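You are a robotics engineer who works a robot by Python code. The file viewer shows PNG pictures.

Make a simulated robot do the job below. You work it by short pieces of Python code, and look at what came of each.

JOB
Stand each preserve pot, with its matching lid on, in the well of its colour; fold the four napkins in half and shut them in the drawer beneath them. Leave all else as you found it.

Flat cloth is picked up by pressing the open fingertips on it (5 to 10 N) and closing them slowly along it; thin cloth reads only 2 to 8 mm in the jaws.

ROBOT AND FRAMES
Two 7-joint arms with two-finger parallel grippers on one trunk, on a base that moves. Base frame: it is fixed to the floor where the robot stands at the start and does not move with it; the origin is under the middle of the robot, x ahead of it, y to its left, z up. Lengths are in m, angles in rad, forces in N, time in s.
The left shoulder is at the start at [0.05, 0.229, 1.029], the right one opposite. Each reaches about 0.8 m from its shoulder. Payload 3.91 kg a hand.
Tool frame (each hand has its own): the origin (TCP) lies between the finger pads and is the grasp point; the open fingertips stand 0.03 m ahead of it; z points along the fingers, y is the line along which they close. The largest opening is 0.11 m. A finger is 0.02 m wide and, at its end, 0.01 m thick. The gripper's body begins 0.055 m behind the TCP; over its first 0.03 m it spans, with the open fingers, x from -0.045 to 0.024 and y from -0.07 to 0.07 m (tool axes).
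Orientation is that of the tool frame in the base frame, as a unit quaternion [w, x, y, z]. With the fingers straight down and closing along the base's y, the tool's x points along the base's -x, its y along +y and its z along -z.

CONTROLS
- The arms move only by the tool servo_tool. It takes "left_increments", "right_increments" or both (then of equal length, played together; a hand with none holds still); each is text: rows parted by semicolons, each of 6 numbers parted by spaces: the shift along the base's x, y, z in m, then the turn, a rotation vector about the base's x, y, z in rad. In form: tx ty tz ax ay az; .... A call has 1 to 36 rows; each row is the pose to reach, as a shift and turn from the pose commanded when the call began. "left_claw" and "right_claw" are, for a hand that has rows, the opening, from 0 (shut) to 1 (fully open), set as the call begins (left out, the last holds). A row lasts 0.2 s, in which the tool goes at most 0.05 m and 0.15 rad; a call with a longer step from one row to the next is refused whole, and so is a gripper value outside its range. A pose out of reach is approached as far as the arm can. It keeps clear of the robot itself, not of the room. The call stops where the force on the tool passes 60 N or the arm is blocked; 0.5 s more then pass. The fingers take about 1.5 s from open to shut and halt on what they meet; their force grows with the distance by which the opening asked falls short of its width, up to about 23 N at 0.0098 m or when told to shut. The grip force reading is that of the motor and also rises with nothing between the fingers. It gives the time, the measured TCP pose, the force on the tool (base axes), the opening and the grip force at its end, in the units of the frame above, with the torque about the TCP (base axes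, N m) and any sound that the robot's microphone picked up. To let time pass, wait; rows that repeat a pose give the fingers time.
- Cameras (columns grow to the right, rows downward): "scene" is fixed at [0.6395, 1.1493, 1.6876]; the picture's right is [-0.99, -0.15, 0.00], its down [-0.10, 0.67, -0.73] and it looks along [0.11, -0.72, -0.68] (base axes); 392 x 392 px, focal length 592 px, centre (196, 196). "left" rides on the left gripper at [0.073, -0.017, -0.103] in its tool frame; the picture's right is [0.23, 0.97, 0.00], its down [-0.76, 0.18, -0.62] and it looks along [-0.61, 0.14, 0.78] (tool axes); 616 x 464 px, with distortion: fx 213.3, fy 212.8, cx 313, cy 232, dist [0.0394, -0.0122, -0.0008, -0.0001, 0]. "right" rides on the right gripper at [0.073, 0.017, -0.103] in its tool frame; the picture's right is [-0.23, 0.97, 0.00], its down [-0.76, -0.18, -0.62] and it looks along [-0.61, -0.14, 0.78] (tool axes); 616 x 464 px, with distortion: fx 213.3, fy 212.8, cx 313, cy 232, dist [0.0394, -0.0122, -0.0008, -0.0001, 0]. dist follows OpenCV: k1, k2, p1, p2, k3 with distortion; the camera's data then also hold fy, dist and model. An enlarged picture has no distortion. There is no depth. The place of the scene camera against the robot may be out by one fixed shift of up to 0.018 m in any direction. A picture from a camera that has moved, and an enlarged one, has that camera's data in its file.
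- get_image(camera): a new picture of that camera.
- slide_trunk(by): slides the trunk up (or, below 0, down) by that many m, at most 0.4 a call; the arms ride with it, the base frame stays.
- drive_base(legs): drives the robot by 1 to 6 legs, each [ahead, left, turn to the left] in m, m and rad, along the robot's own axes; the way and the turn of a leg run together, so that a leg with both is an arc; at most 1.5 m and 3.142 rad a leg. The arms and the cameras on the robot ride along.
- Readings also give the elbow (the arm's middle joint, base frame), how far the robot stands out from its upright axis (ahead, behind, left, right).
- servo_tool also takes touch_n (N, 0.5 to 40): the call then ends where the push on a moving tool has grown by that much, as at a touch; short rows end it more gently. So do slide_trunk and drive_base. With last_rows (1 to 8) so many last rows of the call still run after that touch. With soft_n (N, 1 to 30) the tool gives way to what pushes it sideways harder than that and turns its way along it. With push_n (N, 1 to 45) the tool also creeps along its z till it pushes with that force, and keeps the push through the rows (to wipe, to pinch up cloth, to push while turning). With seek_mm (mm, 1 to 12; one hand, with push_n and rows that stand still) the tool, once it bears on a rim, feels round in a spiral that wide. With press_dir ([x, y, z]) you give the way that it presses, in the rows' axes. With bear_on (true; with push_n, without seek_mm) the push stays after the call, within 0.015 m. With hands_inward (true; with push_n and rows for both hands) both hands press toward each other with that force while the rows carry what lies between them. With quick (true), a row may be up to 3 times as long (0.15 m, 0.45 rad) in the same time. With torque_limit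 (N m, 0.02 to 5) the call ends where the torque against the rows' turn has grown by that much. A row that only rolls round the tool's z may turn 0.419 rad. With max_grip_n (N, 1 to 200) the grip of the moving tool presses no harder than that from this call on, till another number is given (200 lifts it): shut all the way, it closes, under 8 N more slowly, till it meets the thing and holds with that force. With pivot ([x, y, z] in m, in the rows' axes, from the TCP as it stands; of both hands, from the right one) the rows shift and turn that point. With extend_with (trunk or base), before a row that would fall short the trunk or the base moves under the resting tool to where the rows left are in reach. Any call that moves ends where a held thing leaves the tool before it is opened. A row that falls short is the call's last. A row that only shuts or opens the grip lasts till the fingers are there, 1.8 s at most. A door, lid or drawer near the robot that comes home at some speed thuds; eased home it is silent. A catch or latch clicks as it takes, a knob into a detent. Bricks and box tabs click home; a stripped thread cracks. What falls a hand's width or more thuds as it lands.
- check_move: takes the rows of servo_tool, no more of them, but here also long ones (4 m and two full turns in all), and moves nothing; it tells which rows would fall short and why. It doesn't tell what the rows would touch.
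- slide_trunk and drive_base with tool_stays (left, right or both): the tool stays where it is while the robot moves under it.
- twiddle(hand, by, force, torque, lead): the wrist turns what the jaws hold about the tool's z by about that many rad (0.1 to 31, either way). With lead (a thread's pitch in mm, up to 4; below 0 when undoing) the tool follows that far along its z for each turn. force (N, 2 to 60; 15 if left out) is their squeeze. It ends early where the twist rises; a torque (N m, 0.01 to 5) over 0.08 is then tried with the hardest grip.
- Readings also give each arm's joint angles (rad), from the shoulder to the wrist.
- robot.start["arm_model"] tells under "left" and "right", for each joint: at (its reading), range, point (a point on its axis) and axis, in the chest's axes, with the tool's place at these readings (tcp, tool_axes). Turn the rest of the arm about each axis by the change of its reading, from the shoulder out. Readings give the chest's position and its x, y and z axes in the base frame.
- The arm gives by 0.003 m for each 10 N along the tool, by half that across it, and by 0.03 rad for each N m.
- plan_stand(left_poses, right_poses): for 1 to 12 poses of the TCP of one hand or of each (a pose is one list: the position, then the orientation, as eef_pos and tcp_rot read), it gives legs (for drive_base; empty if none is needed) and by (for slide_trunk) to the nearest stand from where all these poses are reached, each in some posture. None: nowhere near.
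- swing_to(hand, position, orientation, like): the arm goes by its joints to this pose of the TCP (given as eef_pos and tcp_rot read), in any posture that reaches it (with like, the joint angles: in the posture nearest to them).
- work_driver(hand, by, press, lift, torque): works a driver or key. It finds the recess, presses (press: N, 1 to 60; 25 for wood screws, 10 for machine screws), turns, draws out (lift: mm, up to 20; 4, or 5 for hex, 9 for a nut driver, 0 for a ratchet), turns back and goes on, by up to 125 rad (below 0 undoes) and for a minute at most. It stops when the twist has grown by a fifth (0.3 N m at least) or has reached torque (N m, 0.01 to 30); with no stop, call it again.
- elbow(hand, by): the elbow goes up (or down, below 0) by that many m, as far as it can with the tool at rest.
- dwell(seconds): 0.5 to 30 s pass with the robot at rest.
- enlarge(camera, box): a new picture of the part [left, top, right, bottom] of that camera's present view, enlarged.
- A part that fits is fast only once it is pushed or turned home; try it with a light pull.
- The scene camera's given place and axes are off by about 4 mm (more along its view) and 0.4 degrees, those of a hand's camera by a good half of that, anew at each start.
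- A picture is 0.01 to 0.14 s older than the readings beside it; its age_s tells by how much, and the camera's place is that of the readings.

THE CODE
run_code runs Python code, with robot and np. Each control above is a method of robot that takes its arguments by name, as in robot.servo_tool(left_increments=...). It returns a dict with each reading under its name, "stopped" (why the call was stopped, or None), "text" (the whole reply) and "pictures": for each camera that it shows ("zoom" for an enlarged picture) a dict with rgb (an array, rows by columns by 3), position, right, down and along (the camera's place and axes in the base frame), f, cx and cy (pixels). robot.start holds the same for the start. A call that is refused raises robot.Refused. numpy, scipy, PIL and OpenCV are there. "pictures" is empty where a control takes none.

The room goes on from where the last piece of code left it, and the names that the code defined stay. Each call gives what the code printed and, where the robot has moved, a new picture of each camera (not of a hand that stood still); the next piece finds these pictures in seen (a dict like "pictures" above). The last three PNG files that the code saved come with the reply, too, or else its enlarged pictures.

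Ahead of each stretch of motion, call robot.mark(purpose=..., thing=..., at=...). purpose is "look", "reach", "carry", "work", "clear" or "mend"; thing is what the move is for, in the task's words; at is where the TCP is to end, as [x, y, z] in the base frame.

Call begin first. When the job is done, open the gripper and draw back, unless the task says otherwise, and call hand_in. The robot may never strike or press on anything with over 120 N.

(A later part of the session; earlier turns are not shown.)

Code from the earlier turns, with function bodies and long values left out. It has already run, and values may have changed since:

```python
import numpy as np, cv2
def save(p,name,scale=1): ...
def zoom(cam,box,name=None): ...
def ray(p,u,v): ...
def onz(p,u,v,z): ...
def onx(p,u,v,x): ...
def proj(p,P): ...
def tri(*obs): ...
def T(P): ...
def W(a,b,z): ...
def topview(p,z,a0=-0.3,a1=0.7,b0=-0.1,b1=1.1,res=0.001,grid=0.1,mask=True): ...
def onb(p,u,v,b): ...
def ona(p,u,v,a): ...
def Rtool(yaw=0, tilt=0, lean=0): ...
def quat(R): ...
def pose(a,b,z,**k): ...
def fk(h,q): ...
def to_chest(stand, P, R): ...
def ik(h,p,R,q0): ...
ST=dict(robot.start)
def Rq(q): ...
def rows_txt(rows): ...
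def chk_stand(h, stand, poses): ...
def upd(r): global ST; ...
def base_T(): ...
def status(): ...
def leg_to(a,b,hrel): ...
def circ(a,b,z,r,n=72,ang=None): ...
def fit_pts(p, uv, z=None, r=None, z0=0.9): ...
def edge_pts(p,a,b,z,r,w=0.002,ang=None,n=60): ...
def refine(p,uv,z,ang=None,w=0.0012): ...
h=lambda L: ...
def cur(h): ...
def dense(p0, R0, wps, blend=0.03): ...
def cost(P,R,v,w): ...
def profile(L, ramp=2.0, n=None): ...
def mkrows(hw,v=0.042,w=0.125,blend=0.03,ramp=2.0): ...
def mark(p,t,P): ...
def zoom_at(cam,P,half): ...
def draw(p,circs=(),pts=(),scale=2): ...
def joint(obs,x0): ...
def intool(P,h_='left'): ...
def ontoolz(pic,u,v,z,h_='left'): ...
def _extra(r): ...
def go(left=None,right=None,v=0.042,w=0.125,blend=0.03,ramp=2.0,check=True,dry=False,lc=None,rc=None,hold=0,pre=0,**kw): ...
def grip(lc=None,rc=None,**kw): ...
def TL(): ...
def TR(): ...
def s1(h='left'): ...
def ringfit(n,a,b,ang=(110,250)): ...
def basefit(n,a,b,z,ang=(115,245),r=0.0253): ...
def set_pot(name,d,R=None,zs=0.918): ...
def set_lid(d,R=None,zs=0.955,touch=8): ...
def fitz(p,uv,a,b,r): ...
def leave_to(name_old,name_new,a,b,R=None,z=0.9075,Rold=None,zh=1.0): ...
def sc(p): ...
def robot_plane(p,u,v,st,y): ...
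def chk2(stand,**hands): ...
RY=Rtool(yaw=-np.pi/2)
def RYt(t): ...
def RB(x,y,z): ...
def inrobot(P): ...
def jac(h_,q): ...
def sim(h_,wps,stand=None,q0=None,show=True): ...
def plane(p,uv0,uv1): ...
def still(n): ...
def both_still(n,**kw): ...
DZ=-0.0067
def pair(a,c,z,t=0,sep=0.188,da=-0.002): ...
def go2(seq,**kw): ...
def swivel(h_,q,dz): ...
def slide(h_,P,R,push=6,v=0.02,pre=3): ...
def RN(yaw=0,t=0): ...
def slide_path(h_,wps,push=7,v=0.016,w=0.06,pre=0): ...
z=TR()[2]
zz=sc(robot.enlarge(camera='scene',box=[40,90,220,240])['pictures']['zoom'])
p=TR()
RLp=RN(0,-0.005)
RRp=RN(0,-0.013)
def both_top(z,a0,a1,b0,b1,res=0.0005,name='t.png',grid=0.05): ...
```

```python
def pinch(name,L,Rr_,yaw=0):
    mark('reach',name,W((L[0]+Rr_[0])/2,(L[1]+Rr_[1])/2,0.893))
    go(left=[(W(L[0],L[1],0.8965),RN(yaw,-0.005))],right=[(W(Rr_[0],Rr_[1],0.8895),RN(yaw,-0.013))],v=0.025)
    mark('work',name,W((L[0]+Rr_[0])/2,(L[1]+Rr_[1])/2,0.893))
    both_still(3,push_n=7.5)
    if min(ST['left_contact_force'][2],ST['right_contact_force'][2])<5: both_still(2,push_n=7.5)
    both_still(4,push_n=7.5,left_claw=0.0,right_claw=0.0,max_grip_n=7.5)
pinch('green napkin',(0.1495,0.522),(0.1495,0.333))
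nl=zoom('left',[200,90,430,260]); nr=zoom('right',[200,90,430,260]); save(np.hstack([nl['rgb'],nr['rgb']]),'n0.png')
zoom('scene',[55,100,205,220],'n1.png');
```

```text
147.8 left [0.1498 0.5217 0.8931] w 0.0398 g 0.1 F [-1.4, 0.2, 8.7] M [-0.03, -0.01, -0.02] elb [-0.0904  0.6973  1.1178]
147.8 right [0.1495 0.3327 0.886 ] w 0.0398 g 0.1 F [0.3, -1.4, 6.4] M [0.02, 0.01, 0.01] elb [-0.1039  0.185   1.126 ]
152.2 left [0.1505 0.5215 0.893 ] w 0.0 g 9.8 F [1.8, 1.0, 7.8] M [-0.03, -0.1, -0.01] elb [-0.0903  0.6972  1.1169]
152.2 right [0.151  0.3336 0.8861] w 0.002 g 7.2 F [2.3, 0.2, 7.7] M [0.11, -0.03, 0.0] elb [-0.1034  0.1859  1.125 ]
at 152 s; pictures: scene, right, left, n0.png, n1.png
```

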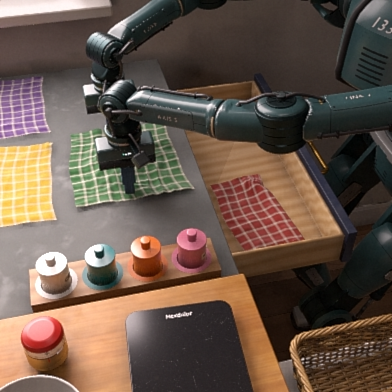

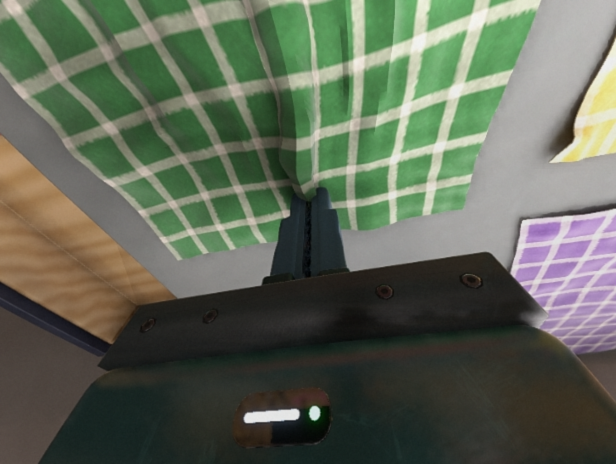

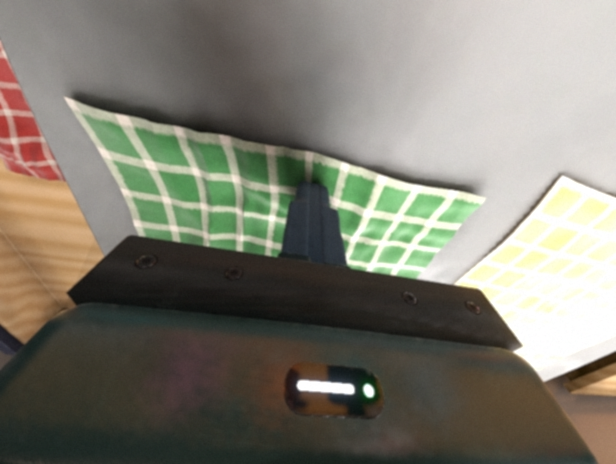

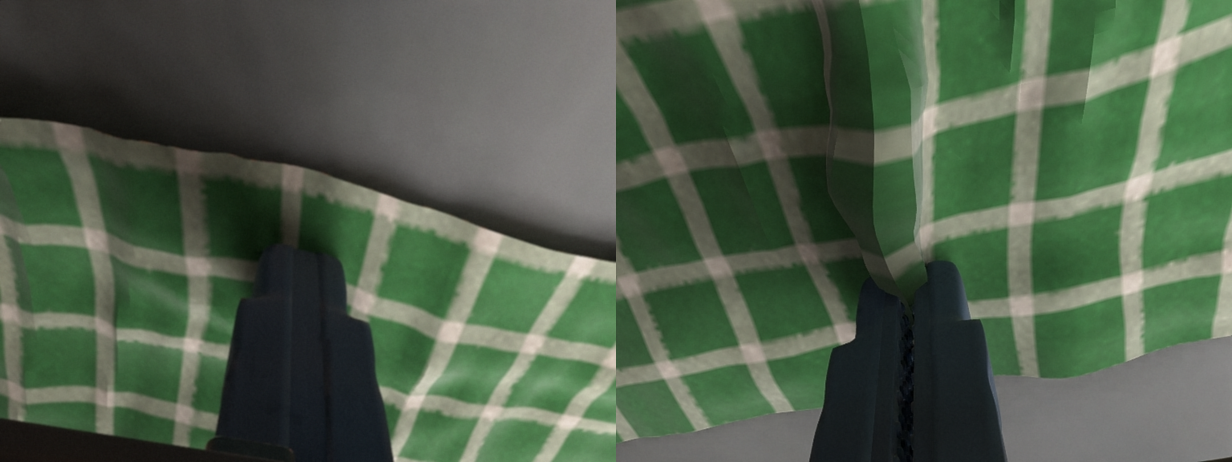

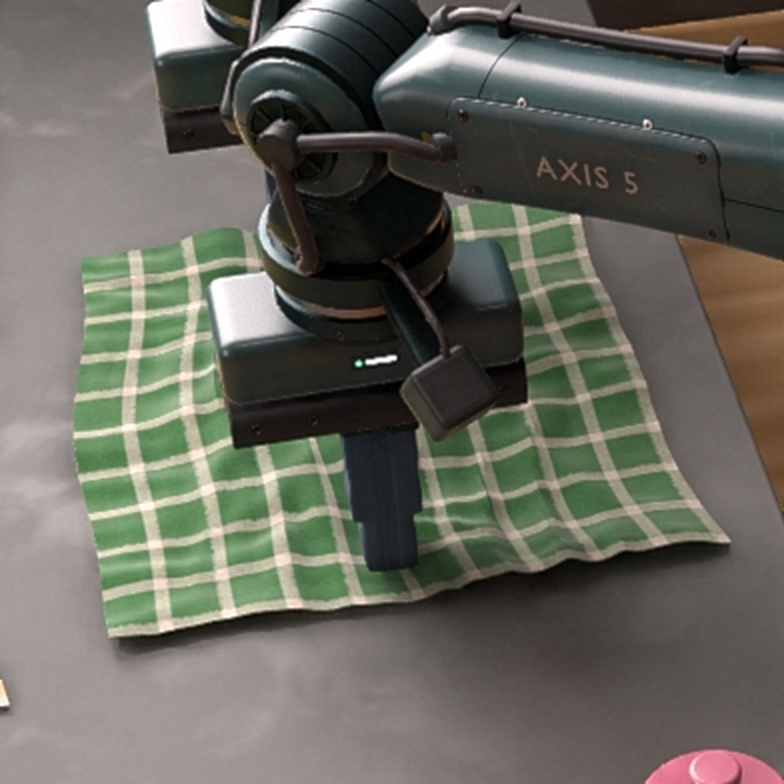

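```python
PL=seen['left']; PR=seen['right']
n_,f_=T(onz(PL,65,97,0.868)),T(onz(PL,485,198,0.868)); print(n_,f_,(n_+f_)/2,'stripe5',T(onz(nl,290,200,0.867)))
n_,f_=T(onz(PR,178,260,0.861)),T(onz(PR,463,209,0.861)); print('right',n_,f_,(n_+f_)/2)
save(np.hstack([topview(PL,0.868,-0.02,0.31,0.27,0.59,0.0005,0.05),topview(PR,0.868+DZ,-0.02,0.31,0.27,0.59,0.0005,0.05)]),'t.png')
```

```text
[0.0172 0.5517 0.868 ] [0.2628 0.5499 0.868 ] [0.14   0.5508 0.868 ] stripe5 [0.1424 0.5461 0.867 ]
right [0.025  0.3023 0.861 ] [0.251 0.303 0.861] [0.138  0.3027 0.861 ]
at 152 s; pictures: t.png
```

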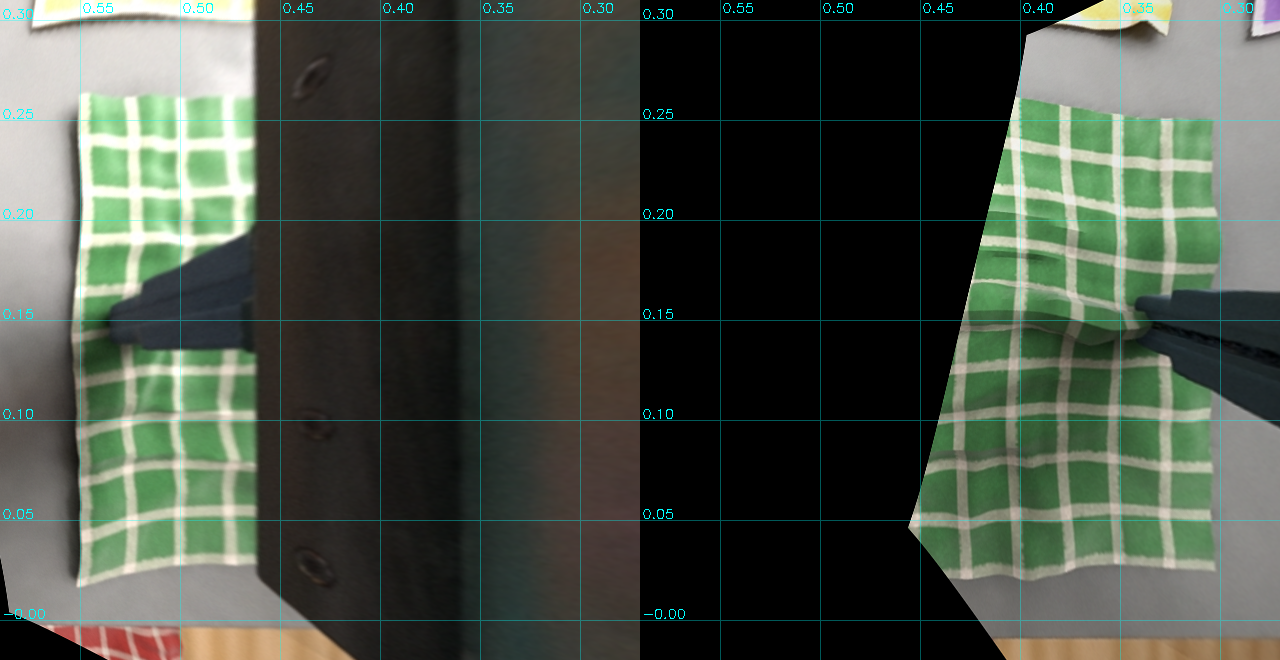

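```python
mark('mend','green napkin',W(0.149,0.524,0.893))
R_=RN(0,0.0)
go(left=[(W(0.1495,0.523,0.905),R_)],v=0.02)
grip(lc=0.48,max_grip_n=200)
go(left=[(W(0.149,0.524,0.8965),R_)],v=0.02)
r=upd(robot.servo_tool(left_increments=still(3),push_n=9.5)); s1('left')
r=upd(robot.servo_tool(left_increments=still(4),push_n=9.5,left_claw=0.0,max_grip_n=7.5)); s1('left'); s1('right')
nl=zoom('left',[200,90,430,260]); save(nl,'n0.png',1.5)
```

```text
>> ['stopped in row 3 (left hand): the held thing left the tool; the commanded pose is now the measured one']
156.5 left [0.1492 0.5241 0.893 ] w 0.053 g 0.1 F [1.5, 0.8, 10.5] M [-0.06, 0.1, -0.04] elb [-0.0899  0.7044  1.116 ]
161.8 left [0.1501 0.5234 0.893 ] w 0.0109 g 6.2 F [3.4, 1.3, 10.0] M [0.01, -0.02, 0.0] elb [-0.0904  0.7026  1.1162]
161.8 right [0.1513 0.3333 0.8863] w 0.002 g 7.3 F [0.4, -0.4, 0.2] M [0.04, 0.1, 0.01] elb [-0.1037  0.1859  1.126 ]
at 162 s; pictures: scene, left, n0.png
```

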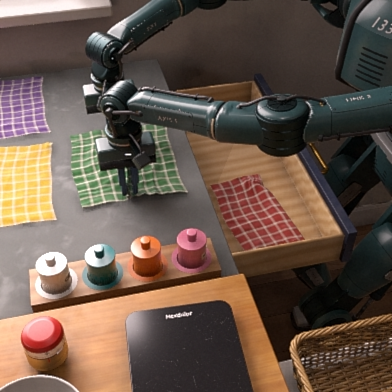

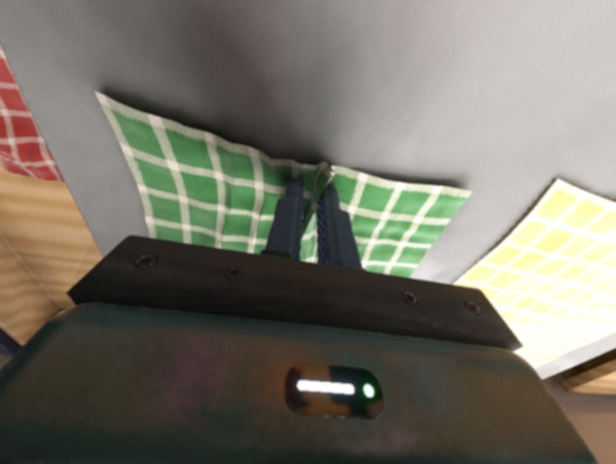

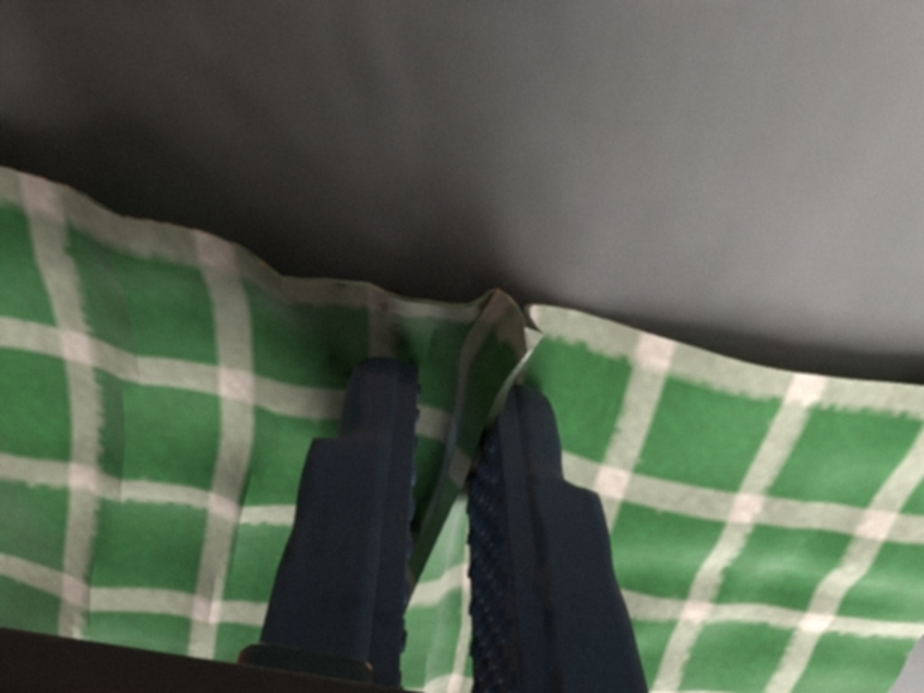

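```python
r=upd(robot.servo_tool(left_increments=still(2),push_n=7,left_claw=0.0,max_grip_n=18)); _extra(r); s1('left')
if 0.001<ST['left_gripper_width']<0.008:
    mark('work','green napkin',W(0.13,0.44,1.03))
    go2([(0.149,0.4285,0.93,0,0.188),(0.135,0.44,1.03,0,0.187)],v=0.024,max_grip_n=18); s1('left'); s1('right')
    zz=sc(zoom('scene',[55,60,215,220],'n1.png'))
    nl=zoom('left',[240,90,400,220]); save(nl,'n0.png',1.5)
```

```text
162.5 left [0.1503 0.5239 0.893 ] w 0.002 g 22.2 F [3.0, 2.6, 6.2] M [0.05, -0.07, -0.02] elb [-0.0901  0.7036  1.1158]
164.7 left [0.1333 0.5331 1.0265] w 0.002 g 22.7 F [0.0, 0.3, 0.0] M [-0.04, -0.01, -0.01] elb [-0.0904  0.7285  1.183 ]
164.7 right [0.1336 0.3467 1.0231] w 0.002 g 23.1 F [0.3, -0.7, 0.0] M [0.08, 0.05, 0.01] elb [-0.1108  0.1736  1.193 ]
at 165 s; pictures: scene, right, left, n1.png, n0.png
```

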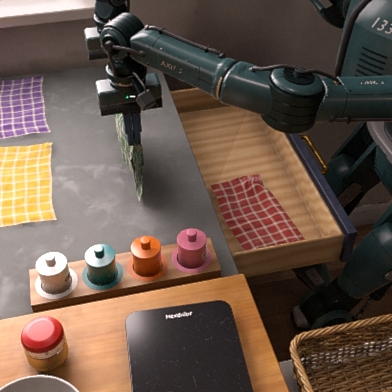

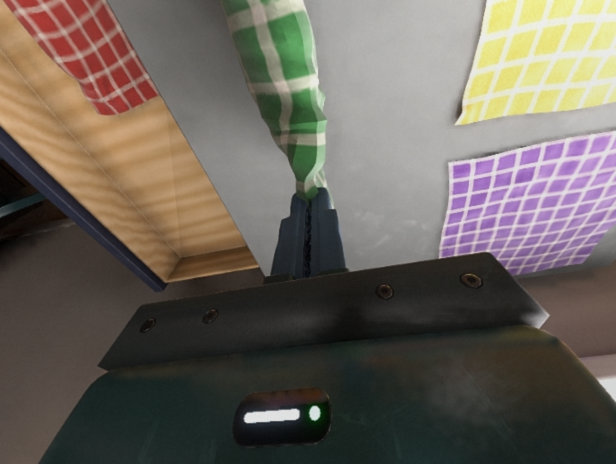

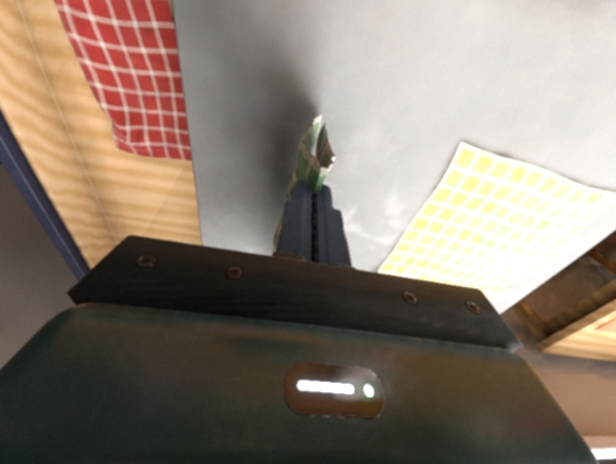

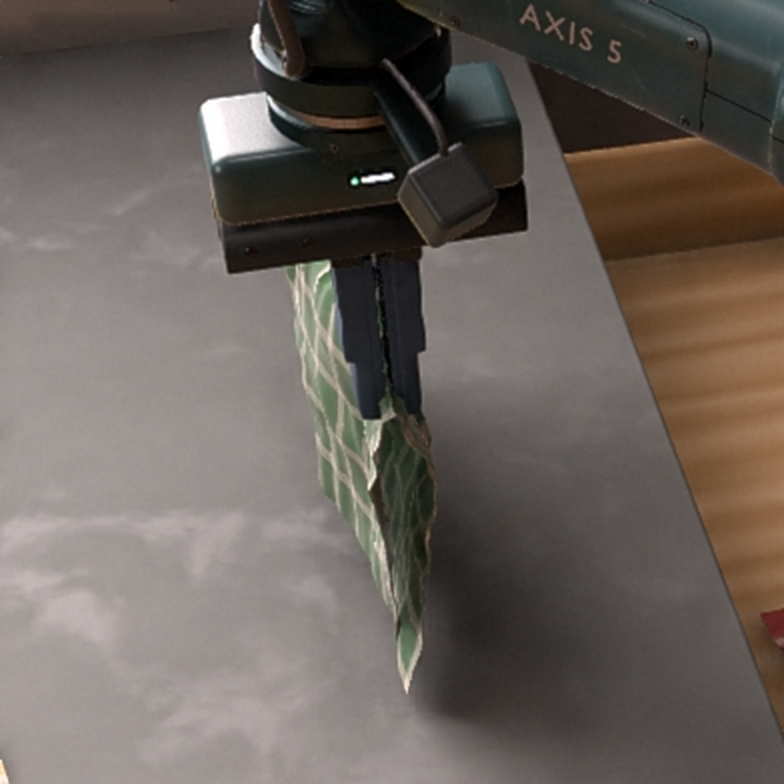

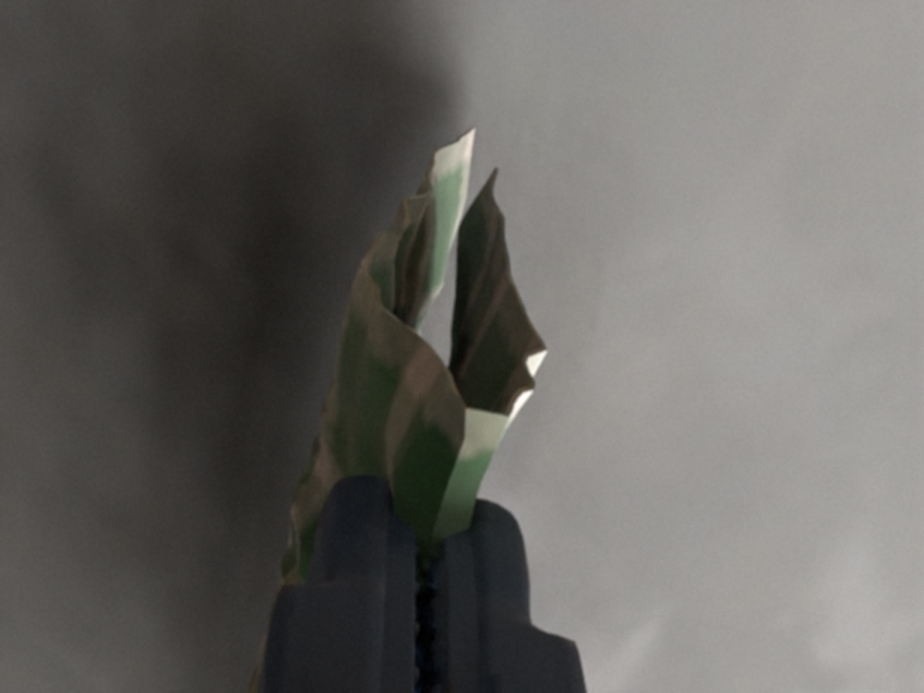

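```python
for s_,l_ in (((406,694),(473,128)),((398,628),(497,168))):
    X,res=tri((zz,s_[0]/2,s_[1]/2),(nl,l_[0]/1.5,l_[1]/1.5)); print(T(X),res,'below tips',TL()[2]-0.03-X[2])
zd_=sc(zoom('scene',[195,150,315,270],'n1.png'))
save(topview(zd_,0.755,a0=-0.27,a1=0.0,b0=0.36,b1=0.72,res=0.0005,grid=0.05),'t.png')
```

```text
[0.1372 0.5654 0.8735] [0.0019, 0.0019] below tips 0.12301873402425567
[0.1391 0.5666 0.9113] [0.0008, 0.0008] below tips 0.08522936122069702
at 166 s; pictures: n1.png, t.png
```

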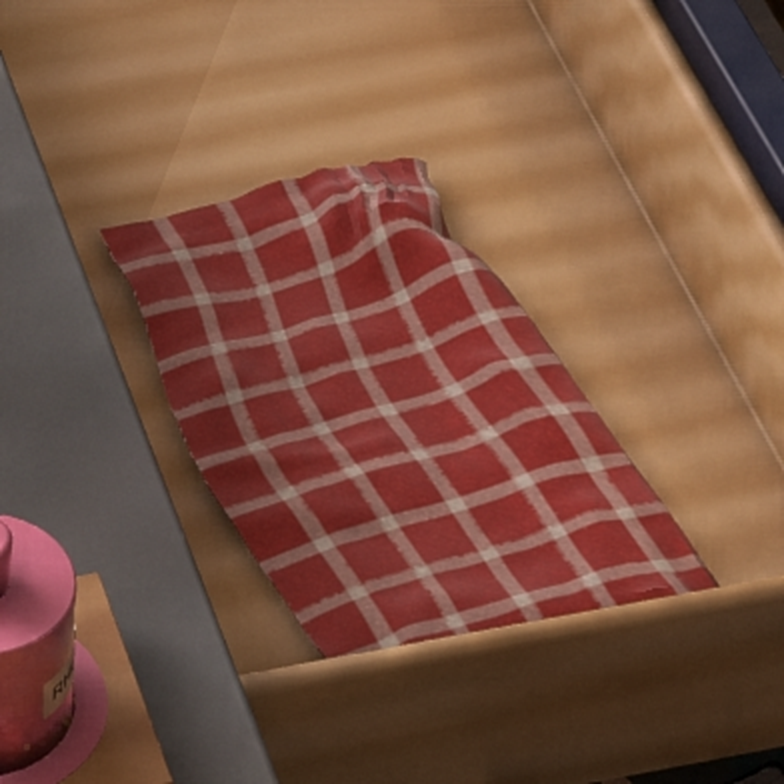

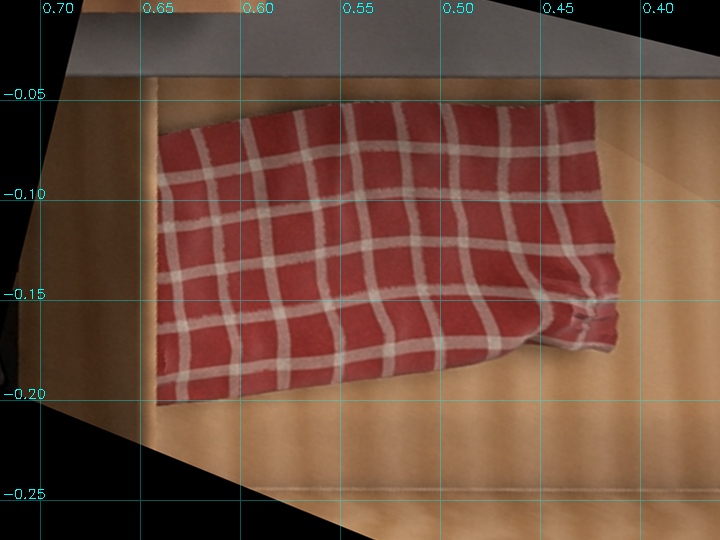

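```python
SEP=0.187; DZ=-0.005
mark('carry','green napkin',W(-0.155,0.548,0.797))
go2([(-0.05,0.548,1.04,0,SEP),(-0.05,0.548,0.918,0,SEP)],v=0.034,ramp=2.5,blend=0.025)
go2([(-0.060,0.548,0.903,0,SEP),(-0.076,0.548,0.868,0,SEP),(-0.115,0.548,0.83,0,SEP)],v=0.016,ramp=1.5,blend=0.01); s1('left'); s1('right')
nl=zoom('left',[260,100,470,260]); save(nl,'n0.png',1.5)
zoom('scene',[180,130,320,270],'n1.png');
```

```text
171.0 left [-0.1151  0.6415  0.8297] w 0.002 g 23.5 F [-0.1, 0.0, 0.4] M [0.0, -0.02, -0.01] elb [-0.1687  0.9302  1.0858]
171.0 right [-0.117   0.4547  0.8251] w 0.002 g 22.9 F [0.5, -0.3, 0.2] M [0.02, 0.07, 0.0] elb [-0.1108  0.1684  1.111 ]
at 171 s; pictures: scene, right, left, n0.png, n1.png
```

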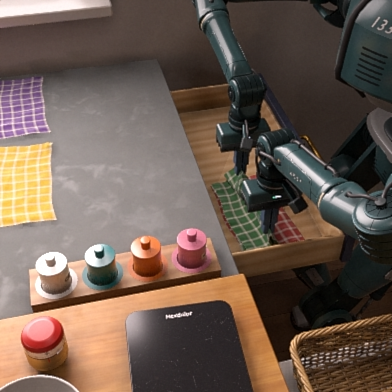

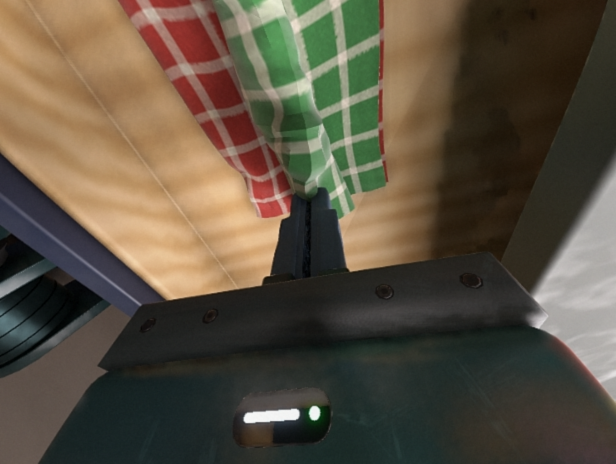

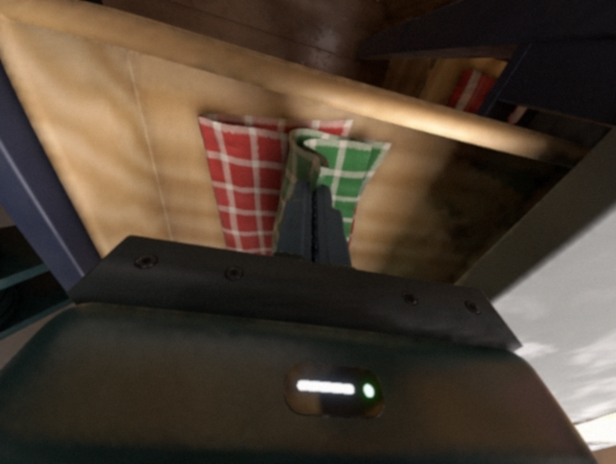

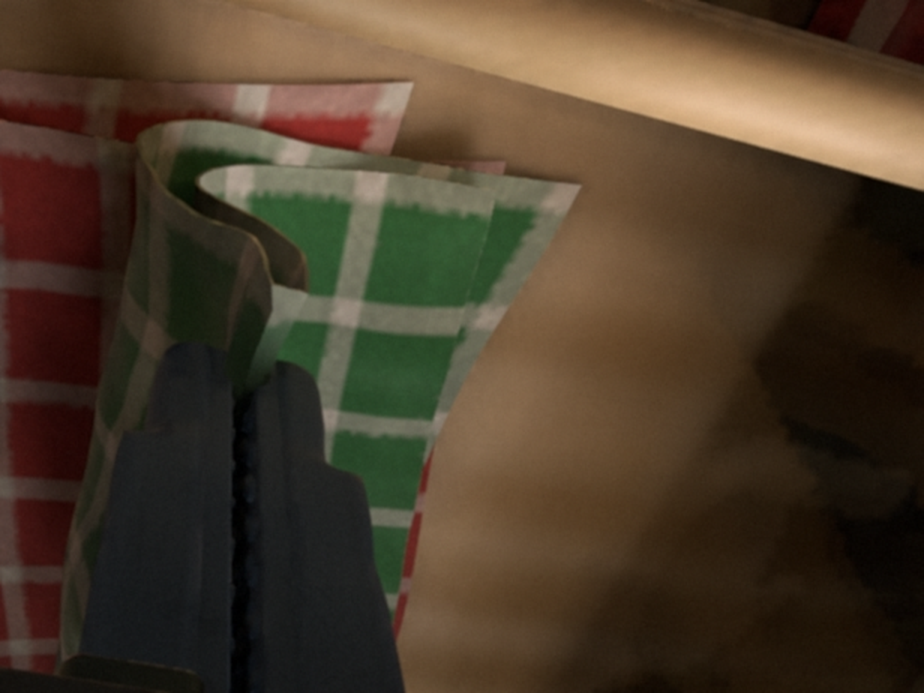

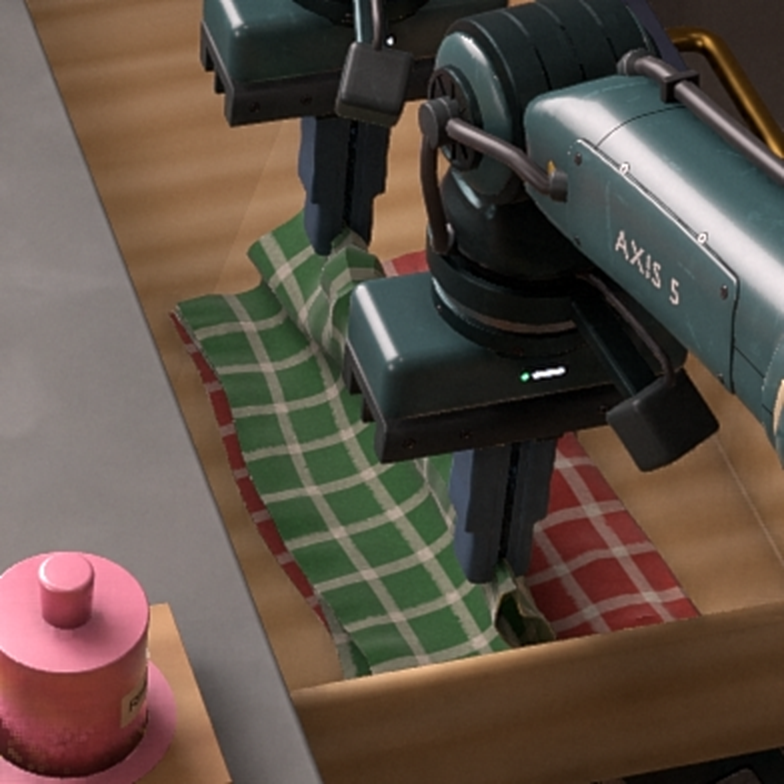

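```python
print(T(onz(nl,494/1.5,186/1.5,0.762)),T(onz(nl,581/1.5,184/1.5,0.758)))
go2([(-0.142,0.548,0.814,0,SEP),(-0.16,0.548,0.80,0,SEP)],v=0.014,ramp=1.2,blend=0.01); s1('left'); s1('right')
nl=zoom('left',[260,110,500,280]); save(nl,'n0.png',1.5)
zoom('scene',[180,130,320,270],'n1.png');
```

```text
[-0.077   0.6767  0.762 ] [-0.0606  0.6796  0.758 ]
172.7 left [-0.16    0.6412  0.8003] w 0.002 g 22.9 F [0.2, 0.2, 0.2] M [-0.02, 0.03, -0.01] elb [-0.1743  0.9306  1.068 ]
172.7 right [-0.1628  0.4538  0.7947] w 0.002 g 23.2 F [0.6, -0.2, -0.1] M [-0.01, 0.08, 0.01] elb [-0.1118  0.1761  1.0858]
at 173 s; pictures: scene, right, left, n0.png, n1.png
```

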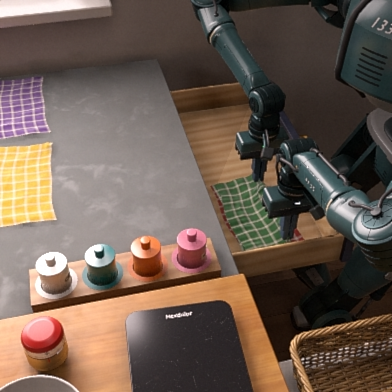

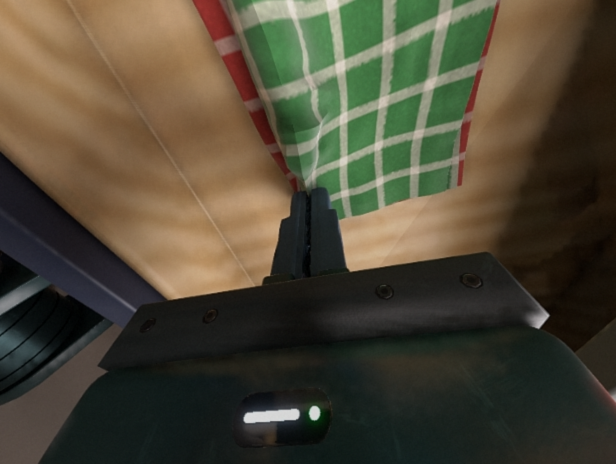

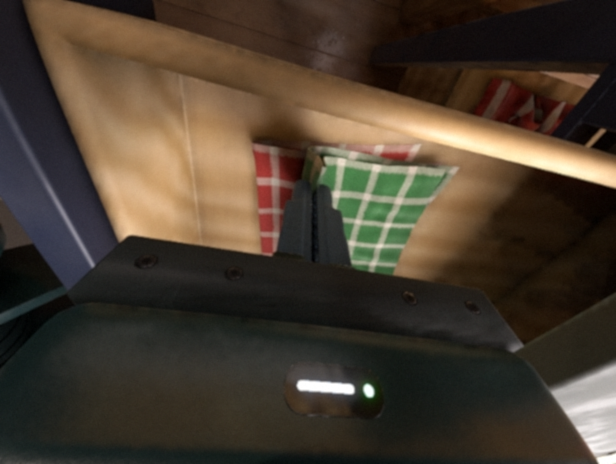

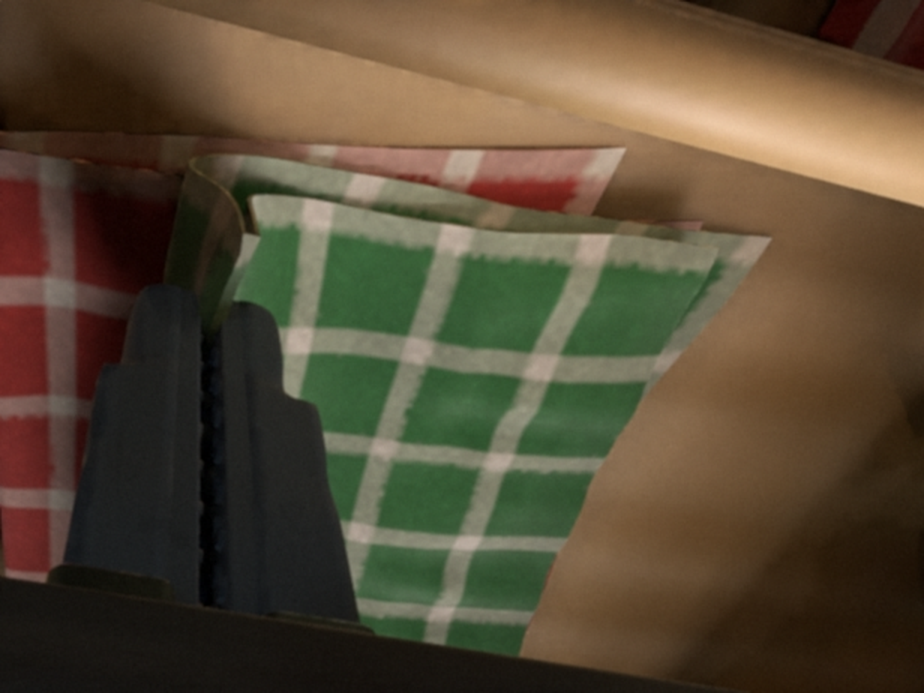

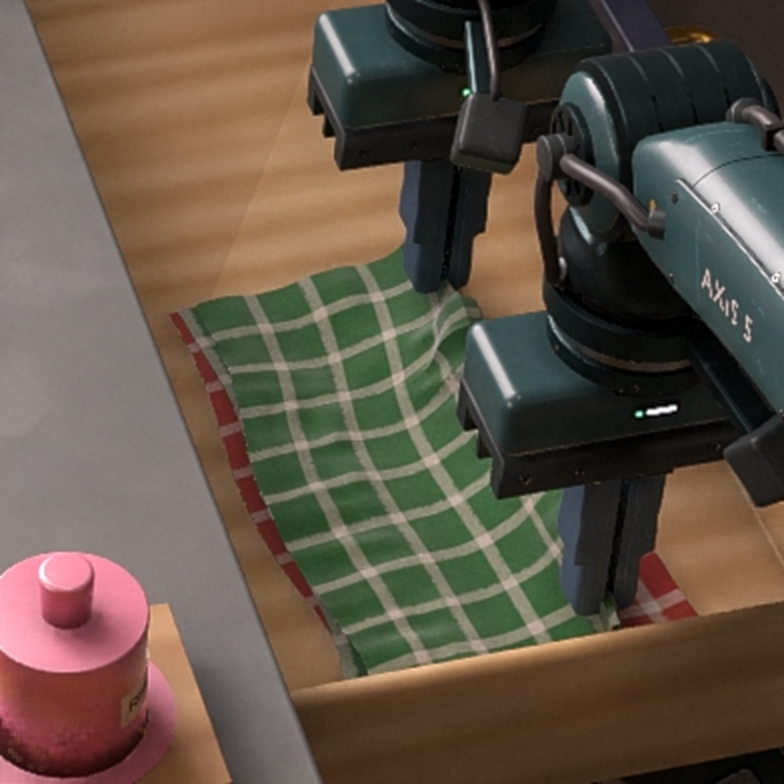

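```python
mark('clear','green napkin',W(-0.16,0.548,0.90))
grip(lc=0.28,rc=0.28,max_grip_n=200)
go2([(-0.163,0.548,0.85,0,0.188),(-0.11,0.535,0.95,0,0.188)],v=0.034,blend=0.02)
PL,PR=both_top(0.763,-0.25,0.0,0.38,0.72)
zoom('scene',[195,150,315,270],'n1.png')
def tcp_for(a,b,t,zc):   # shut fingers tilted by t: the near finger's outer tip edge at (a,b,zc)
    return W(a+0.01*np.cos(t)-0.03*np.sin(t),b,zc+0.01*np.sin(t)+0.03*np.cos(t))
stand=(-0.418,0.50,0,1.145)
for t in (0.58,0.66):
    Lw=[(tcp_for(0.30,0.54,t,0.90),RYt(t)),(tcp_for(0.325,0.54,t,0.864),RYt(t)),(tcp_for(0.19,0.575,t/2,0.864),RYt(t/2)),(tcp_for(0.05,0.605,0.05,0.864),RYt(0.05))]
    Rw=[(tcp_for(0.30,0.362,t,0.895),RYt(t)),(tcp_for(0.322,0.362,t,0.857),RYt(t)),(tcp_for(0.187,0.397,t/2,0.857),RYt(t/2)),(tcp_for(0.047,0.427,0.05,0.857),RYt(0.05))]
    print(t,chk2(stand,left=Lw,right=Rw))
sim('right',Rw,stand=stand)
ps=[pair(*s) for s in [(0.14,0.51,1.03),(-0.05,0.548,1.03),(-0.05,0.548,0.92),(-0.17,0.548,0.81)]]
print(chk2(stand,left=[p[0] for p in ps],right=[p[1] for p in ps]))
print('purple',chk2(stand,right=[(tcp_for(0.325,0.25,0.6,0.857),RYt(0.6))]))
```

```text
0.58 left hand would fall short: row 2 (row 2: the arm is stretched; short by 0.008 m and 0.0 rad; another posture of the arm reaches the last pose; with extend_with the robot looks for a place from which the rows are in reach)
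0.66 every row is in reach
[0.2895 0.362  0.9248] elbow [-0.0679  0.1915  1.1347] min b 0.135 [ 1.55  0.32 -1.8   1.01 -1.98  0.89 -0.66]
[0.3115 0.362  0.8868] elbow [-0.0632  0.2249  1.1071] min b 0.193 [ 1.46  0.21 -1.79  0.77 -1.94  0.8  -0.78]
[0.1867 0.397  0.8886] elbow [-0.0715  0.1791  1.1336] min b 0.179 [ 1.55  0.36 -1.79  1.27 -1.81  1.16 -0.58]
[0.0555 0.427  0.8875] elbow [-0.078   0.16    1.1386] min b 0.160 [ 1.56  0.43 -1.77  1.63 -1.64  1.35 -0.36]
every row is in reach
purple every row is in reach
at 175 s; pictures: scene, right, left, t.png, n1.png
```

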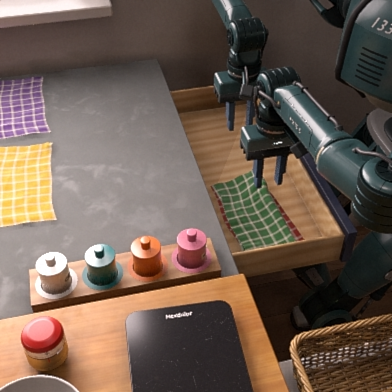

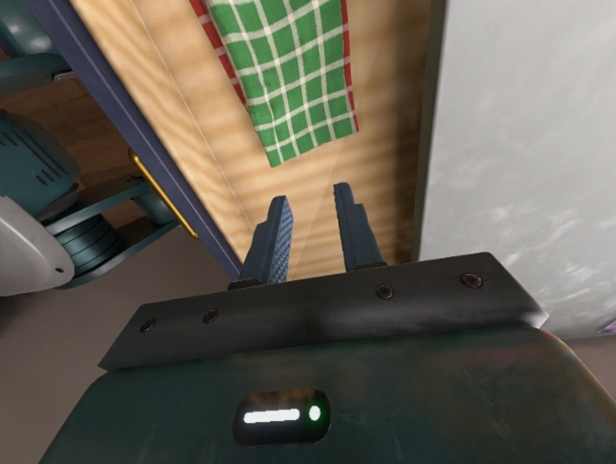

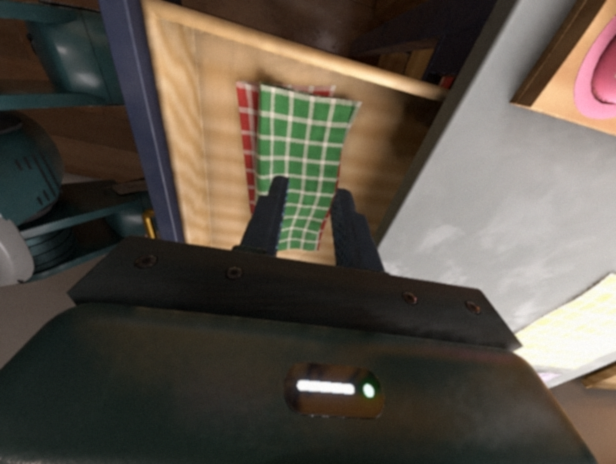

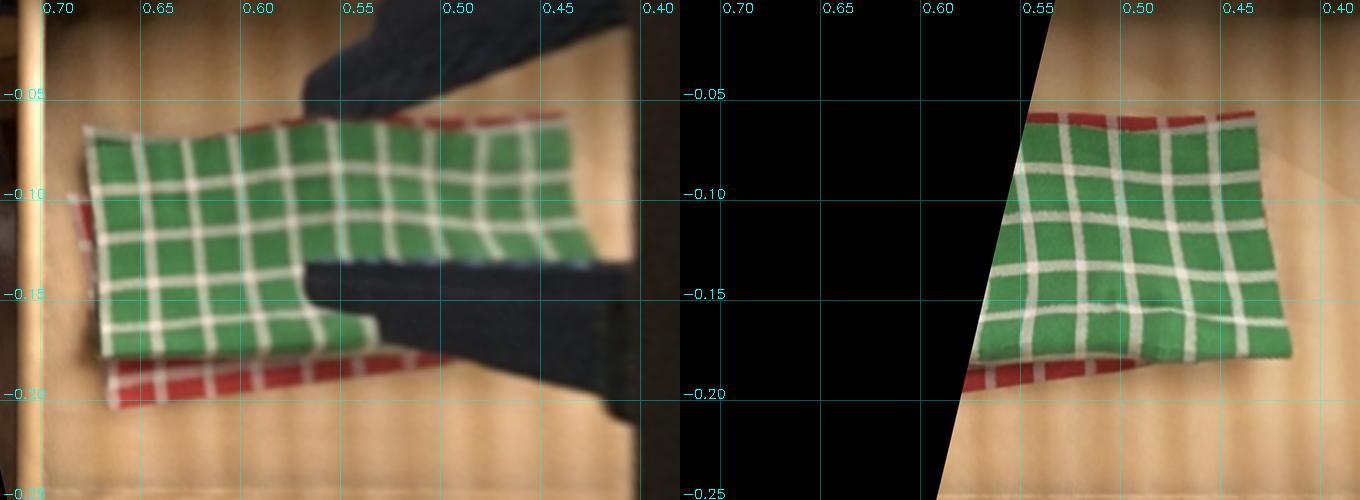

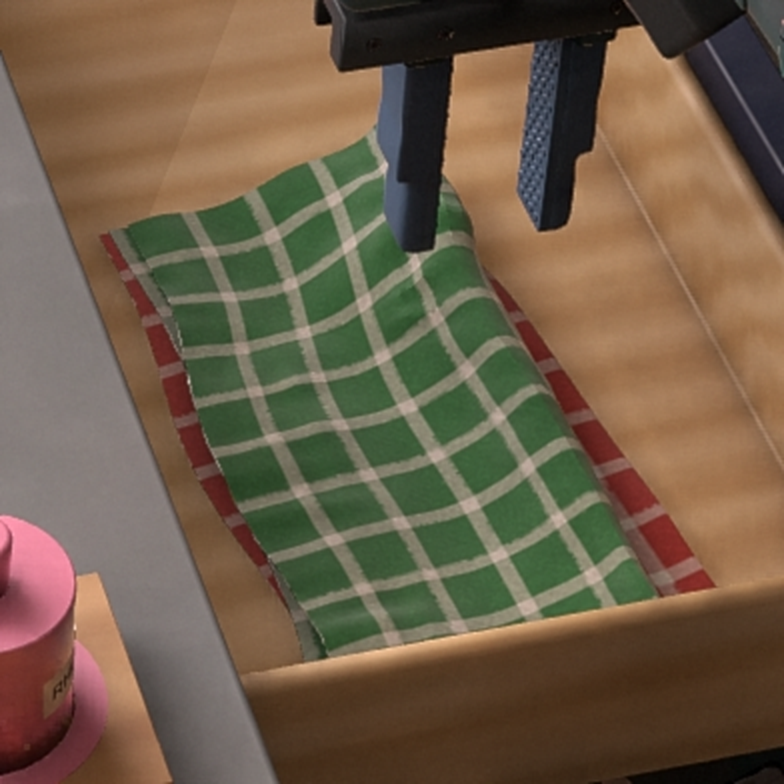

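```python
X,res=tri((PL,27,268),(PR,75,272)); print('waist',T(X),res)
print('waist by height',[T(onz(PR,75,272,z)) for z in (0.8,0.84)],'handle',T(onz(PR,160,190,0.777)))
X,res=tri((PL,110,232),(PR,135,205)); print('thigh top',T(X),res)
mark('reach','yellow napkin',W(0.315,0.45,0.895))
r=upd(robot.drive_base(legs=[leg_to(-0.418,0.50,0.0)])); _extra(r); status()
t=0.66
Lw=[(W(0.10,0.54,0.965),RYt(0.25)),(tcp_for(0.312,0.54,t,0.905),RYt(t)),(tcp_for(0.325,0.54,t,0.872),RYt(t))]
Rw=[(W(0.10,0.375,0.96),RYt(0.25)),(tcp_for(0.309,0.362,t,0.90),RYt(t)),(tcp_for(0.322,0.362,t,0.865),RYt(t))]
Rw[0]=(W(0.10,0.40,0.96),RYt(0.25)); Lw[0]=(W(0.10,0.585,0.965),RYt(0.25))
sim('right',Rw)
go(left=Lw,right=Rw,lc=0.0,rc=0.0,blend=0.04); status()
nl=zoom('left',[200,90,430,260]); nr=zoom('right',[200,90,430,260]); save(np.hstack([nl['rgb'],nr['rgb']]),'n0.png')
```

```text
waist [-0.5087  0.347   0.8201] [0.0044, 0.0044]
waist by height [array([-0.5552,  0.3284,  0.8   ]), array([-0.4809,  0.3583,  0.84  ])] handle [-0.3341  0.4242  0.777 ]
thigh top [-0.4041  0.4047  0.7634] [0.0031, 0.0031]
>> ['the trunk leant on something, up to 11 N']
t 177.9 stopped None base (array([-0.4155,  0.5001]), np.float64(-0.004552226452517127)) chest z 1.1432 out [0.4, 0.3, 0.49, 0.42]
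  left tcp [-0.0773  0.6306  0.9503] elbow [-0.1259  0.9268  1.1459] w 0.0309 g 0.0 F [0.3, 0.1, 0.7] q [1.585, 0.754, -1.595, 2.227, 1.569, -1.557, -0.093]
  right tcp [-0.0787  0.4429  0.945 ] elbow [-0.0845  0.1456  1.175 ] w 0.0309 g 0.2 F [0.2, -0.9, 0.6] q [1.693, 0.478, -1.721, 2.108, -1.524, 1.436, 0.044]
[0.1  0.4  0.96] elbow [-0.0886  0.1369  1.178 ] min b 0.133 [ 1.71  0.5  -1.75  1.67 -1.69  1.35 -0.39]
[0.2985 0.362  0.9298] elbow [-0.0647  0.1984  1.1334] min b 0.138 [ 1.55  0.29 -1.78  0.96 -1.96  0.9  -0.7 ]
[0.3115 0.362  0.8948] elbow [-0.0619  0.2203  1.1108] min b 0.199 [ 1.48  0.22 -1.78  0.8  -1.94  0.82 -0.77]
>> ['the trunk leant on something, up to 9 N']
t 181.0 stopped None base (array([-0.4156,  0.5001]), np.float64(-0.004552226452517127)) chest z 1.1431 out [0.76, 0.3, 0.3, 0.35]
  left tcp [0.3152 0.5401 0.902 ] elbow [-0.0621  0.6823  1.097 ] w 0.0 g 18.0 F [0.2, -0.6, -0.3] q [1.426, -0.084, -1.63, 0.475, 1.108, -0.892, -0.817]
  right tcp [0.3115 0.3619 0.8946] elbow [-0.0622  0.2209  1.1099] w 0.0 g 18.2 F [0.3, -0.3, -1.2] q [1.477, 0.223, -1.777, 0.798, -1.95, 0.824, -0.768]
at 181 s; pictures: scene, right, left, n0.png
```

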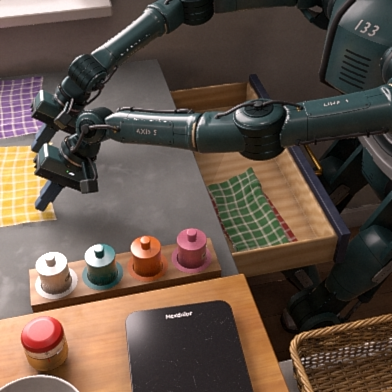

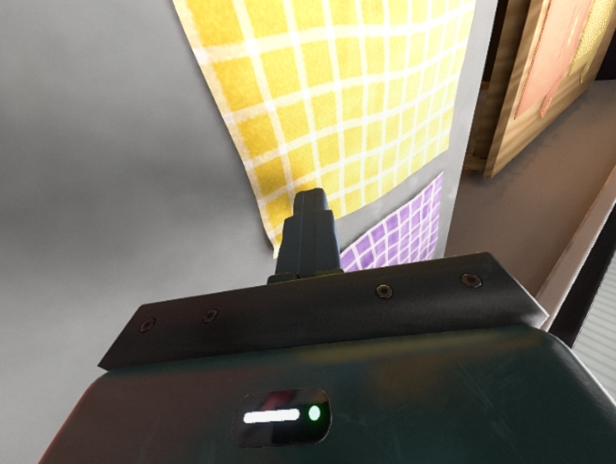

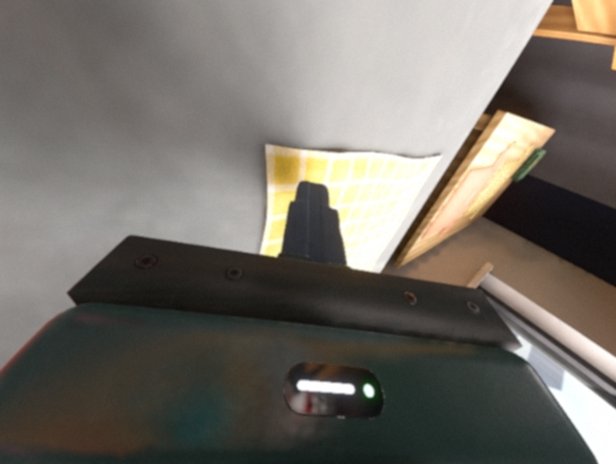

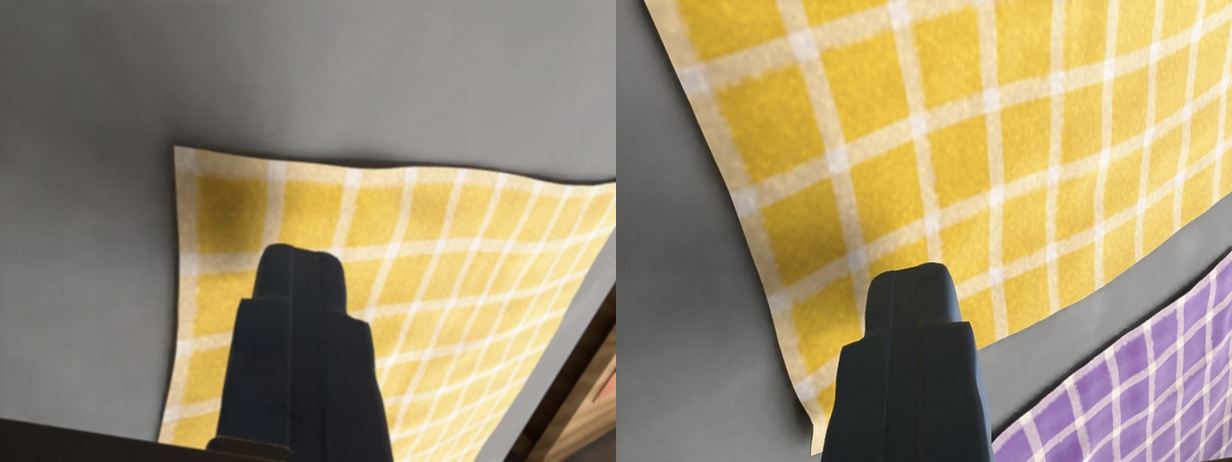

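```python
mark('mend','drawer',W(0.305,0.45,0.90))
r=upd(robot.drive_base(legs=[[-0.011,0.0,0.0]])); _extra(r); status()
zd_=sc(zoom('scene',[200,130,370,300],'n1.png'))
save(topview(zd_,0.838,a0=-0.36,a1=0.0,b0=0.36,b1=0.76,res=0.0005,grid=0.05),'t.png')
PL=robot.get_image(camera='left')['pictures']['left']; print(T(onz(PL,266,144,0.868)))
```

```text
t 182.0 stopped None base (array([-0.4284,  0.4973]), np.float64(-0.0025522264525171257)) chest z 1.1428 out [0.76, 0.3, 0.3, 0.35]
  left tcp [0.3038 0.5404 0.902 ] elbow [-0.0724  0.6831  1.097 ] w 0.0 g 18.1 F [0.5, -0.5, 0.2] q [1.426, -0.082, -1.63, 0.476, 1.108, -0.892, -0.813]
  right tcp [0.3002 0.362  0.8948] elbow [-0.0729  0.2209  1.1102] w 0.0 g 18.3 F [0.4, -0.7, -0.8] q [1.477, 0.225, -1.778, 0.799, -1.95, 0.824, -0.766]
[0.2879 0.5742 0.868 ]
at 182 s; pictures: scene, right, left, n1.png, t.png
```

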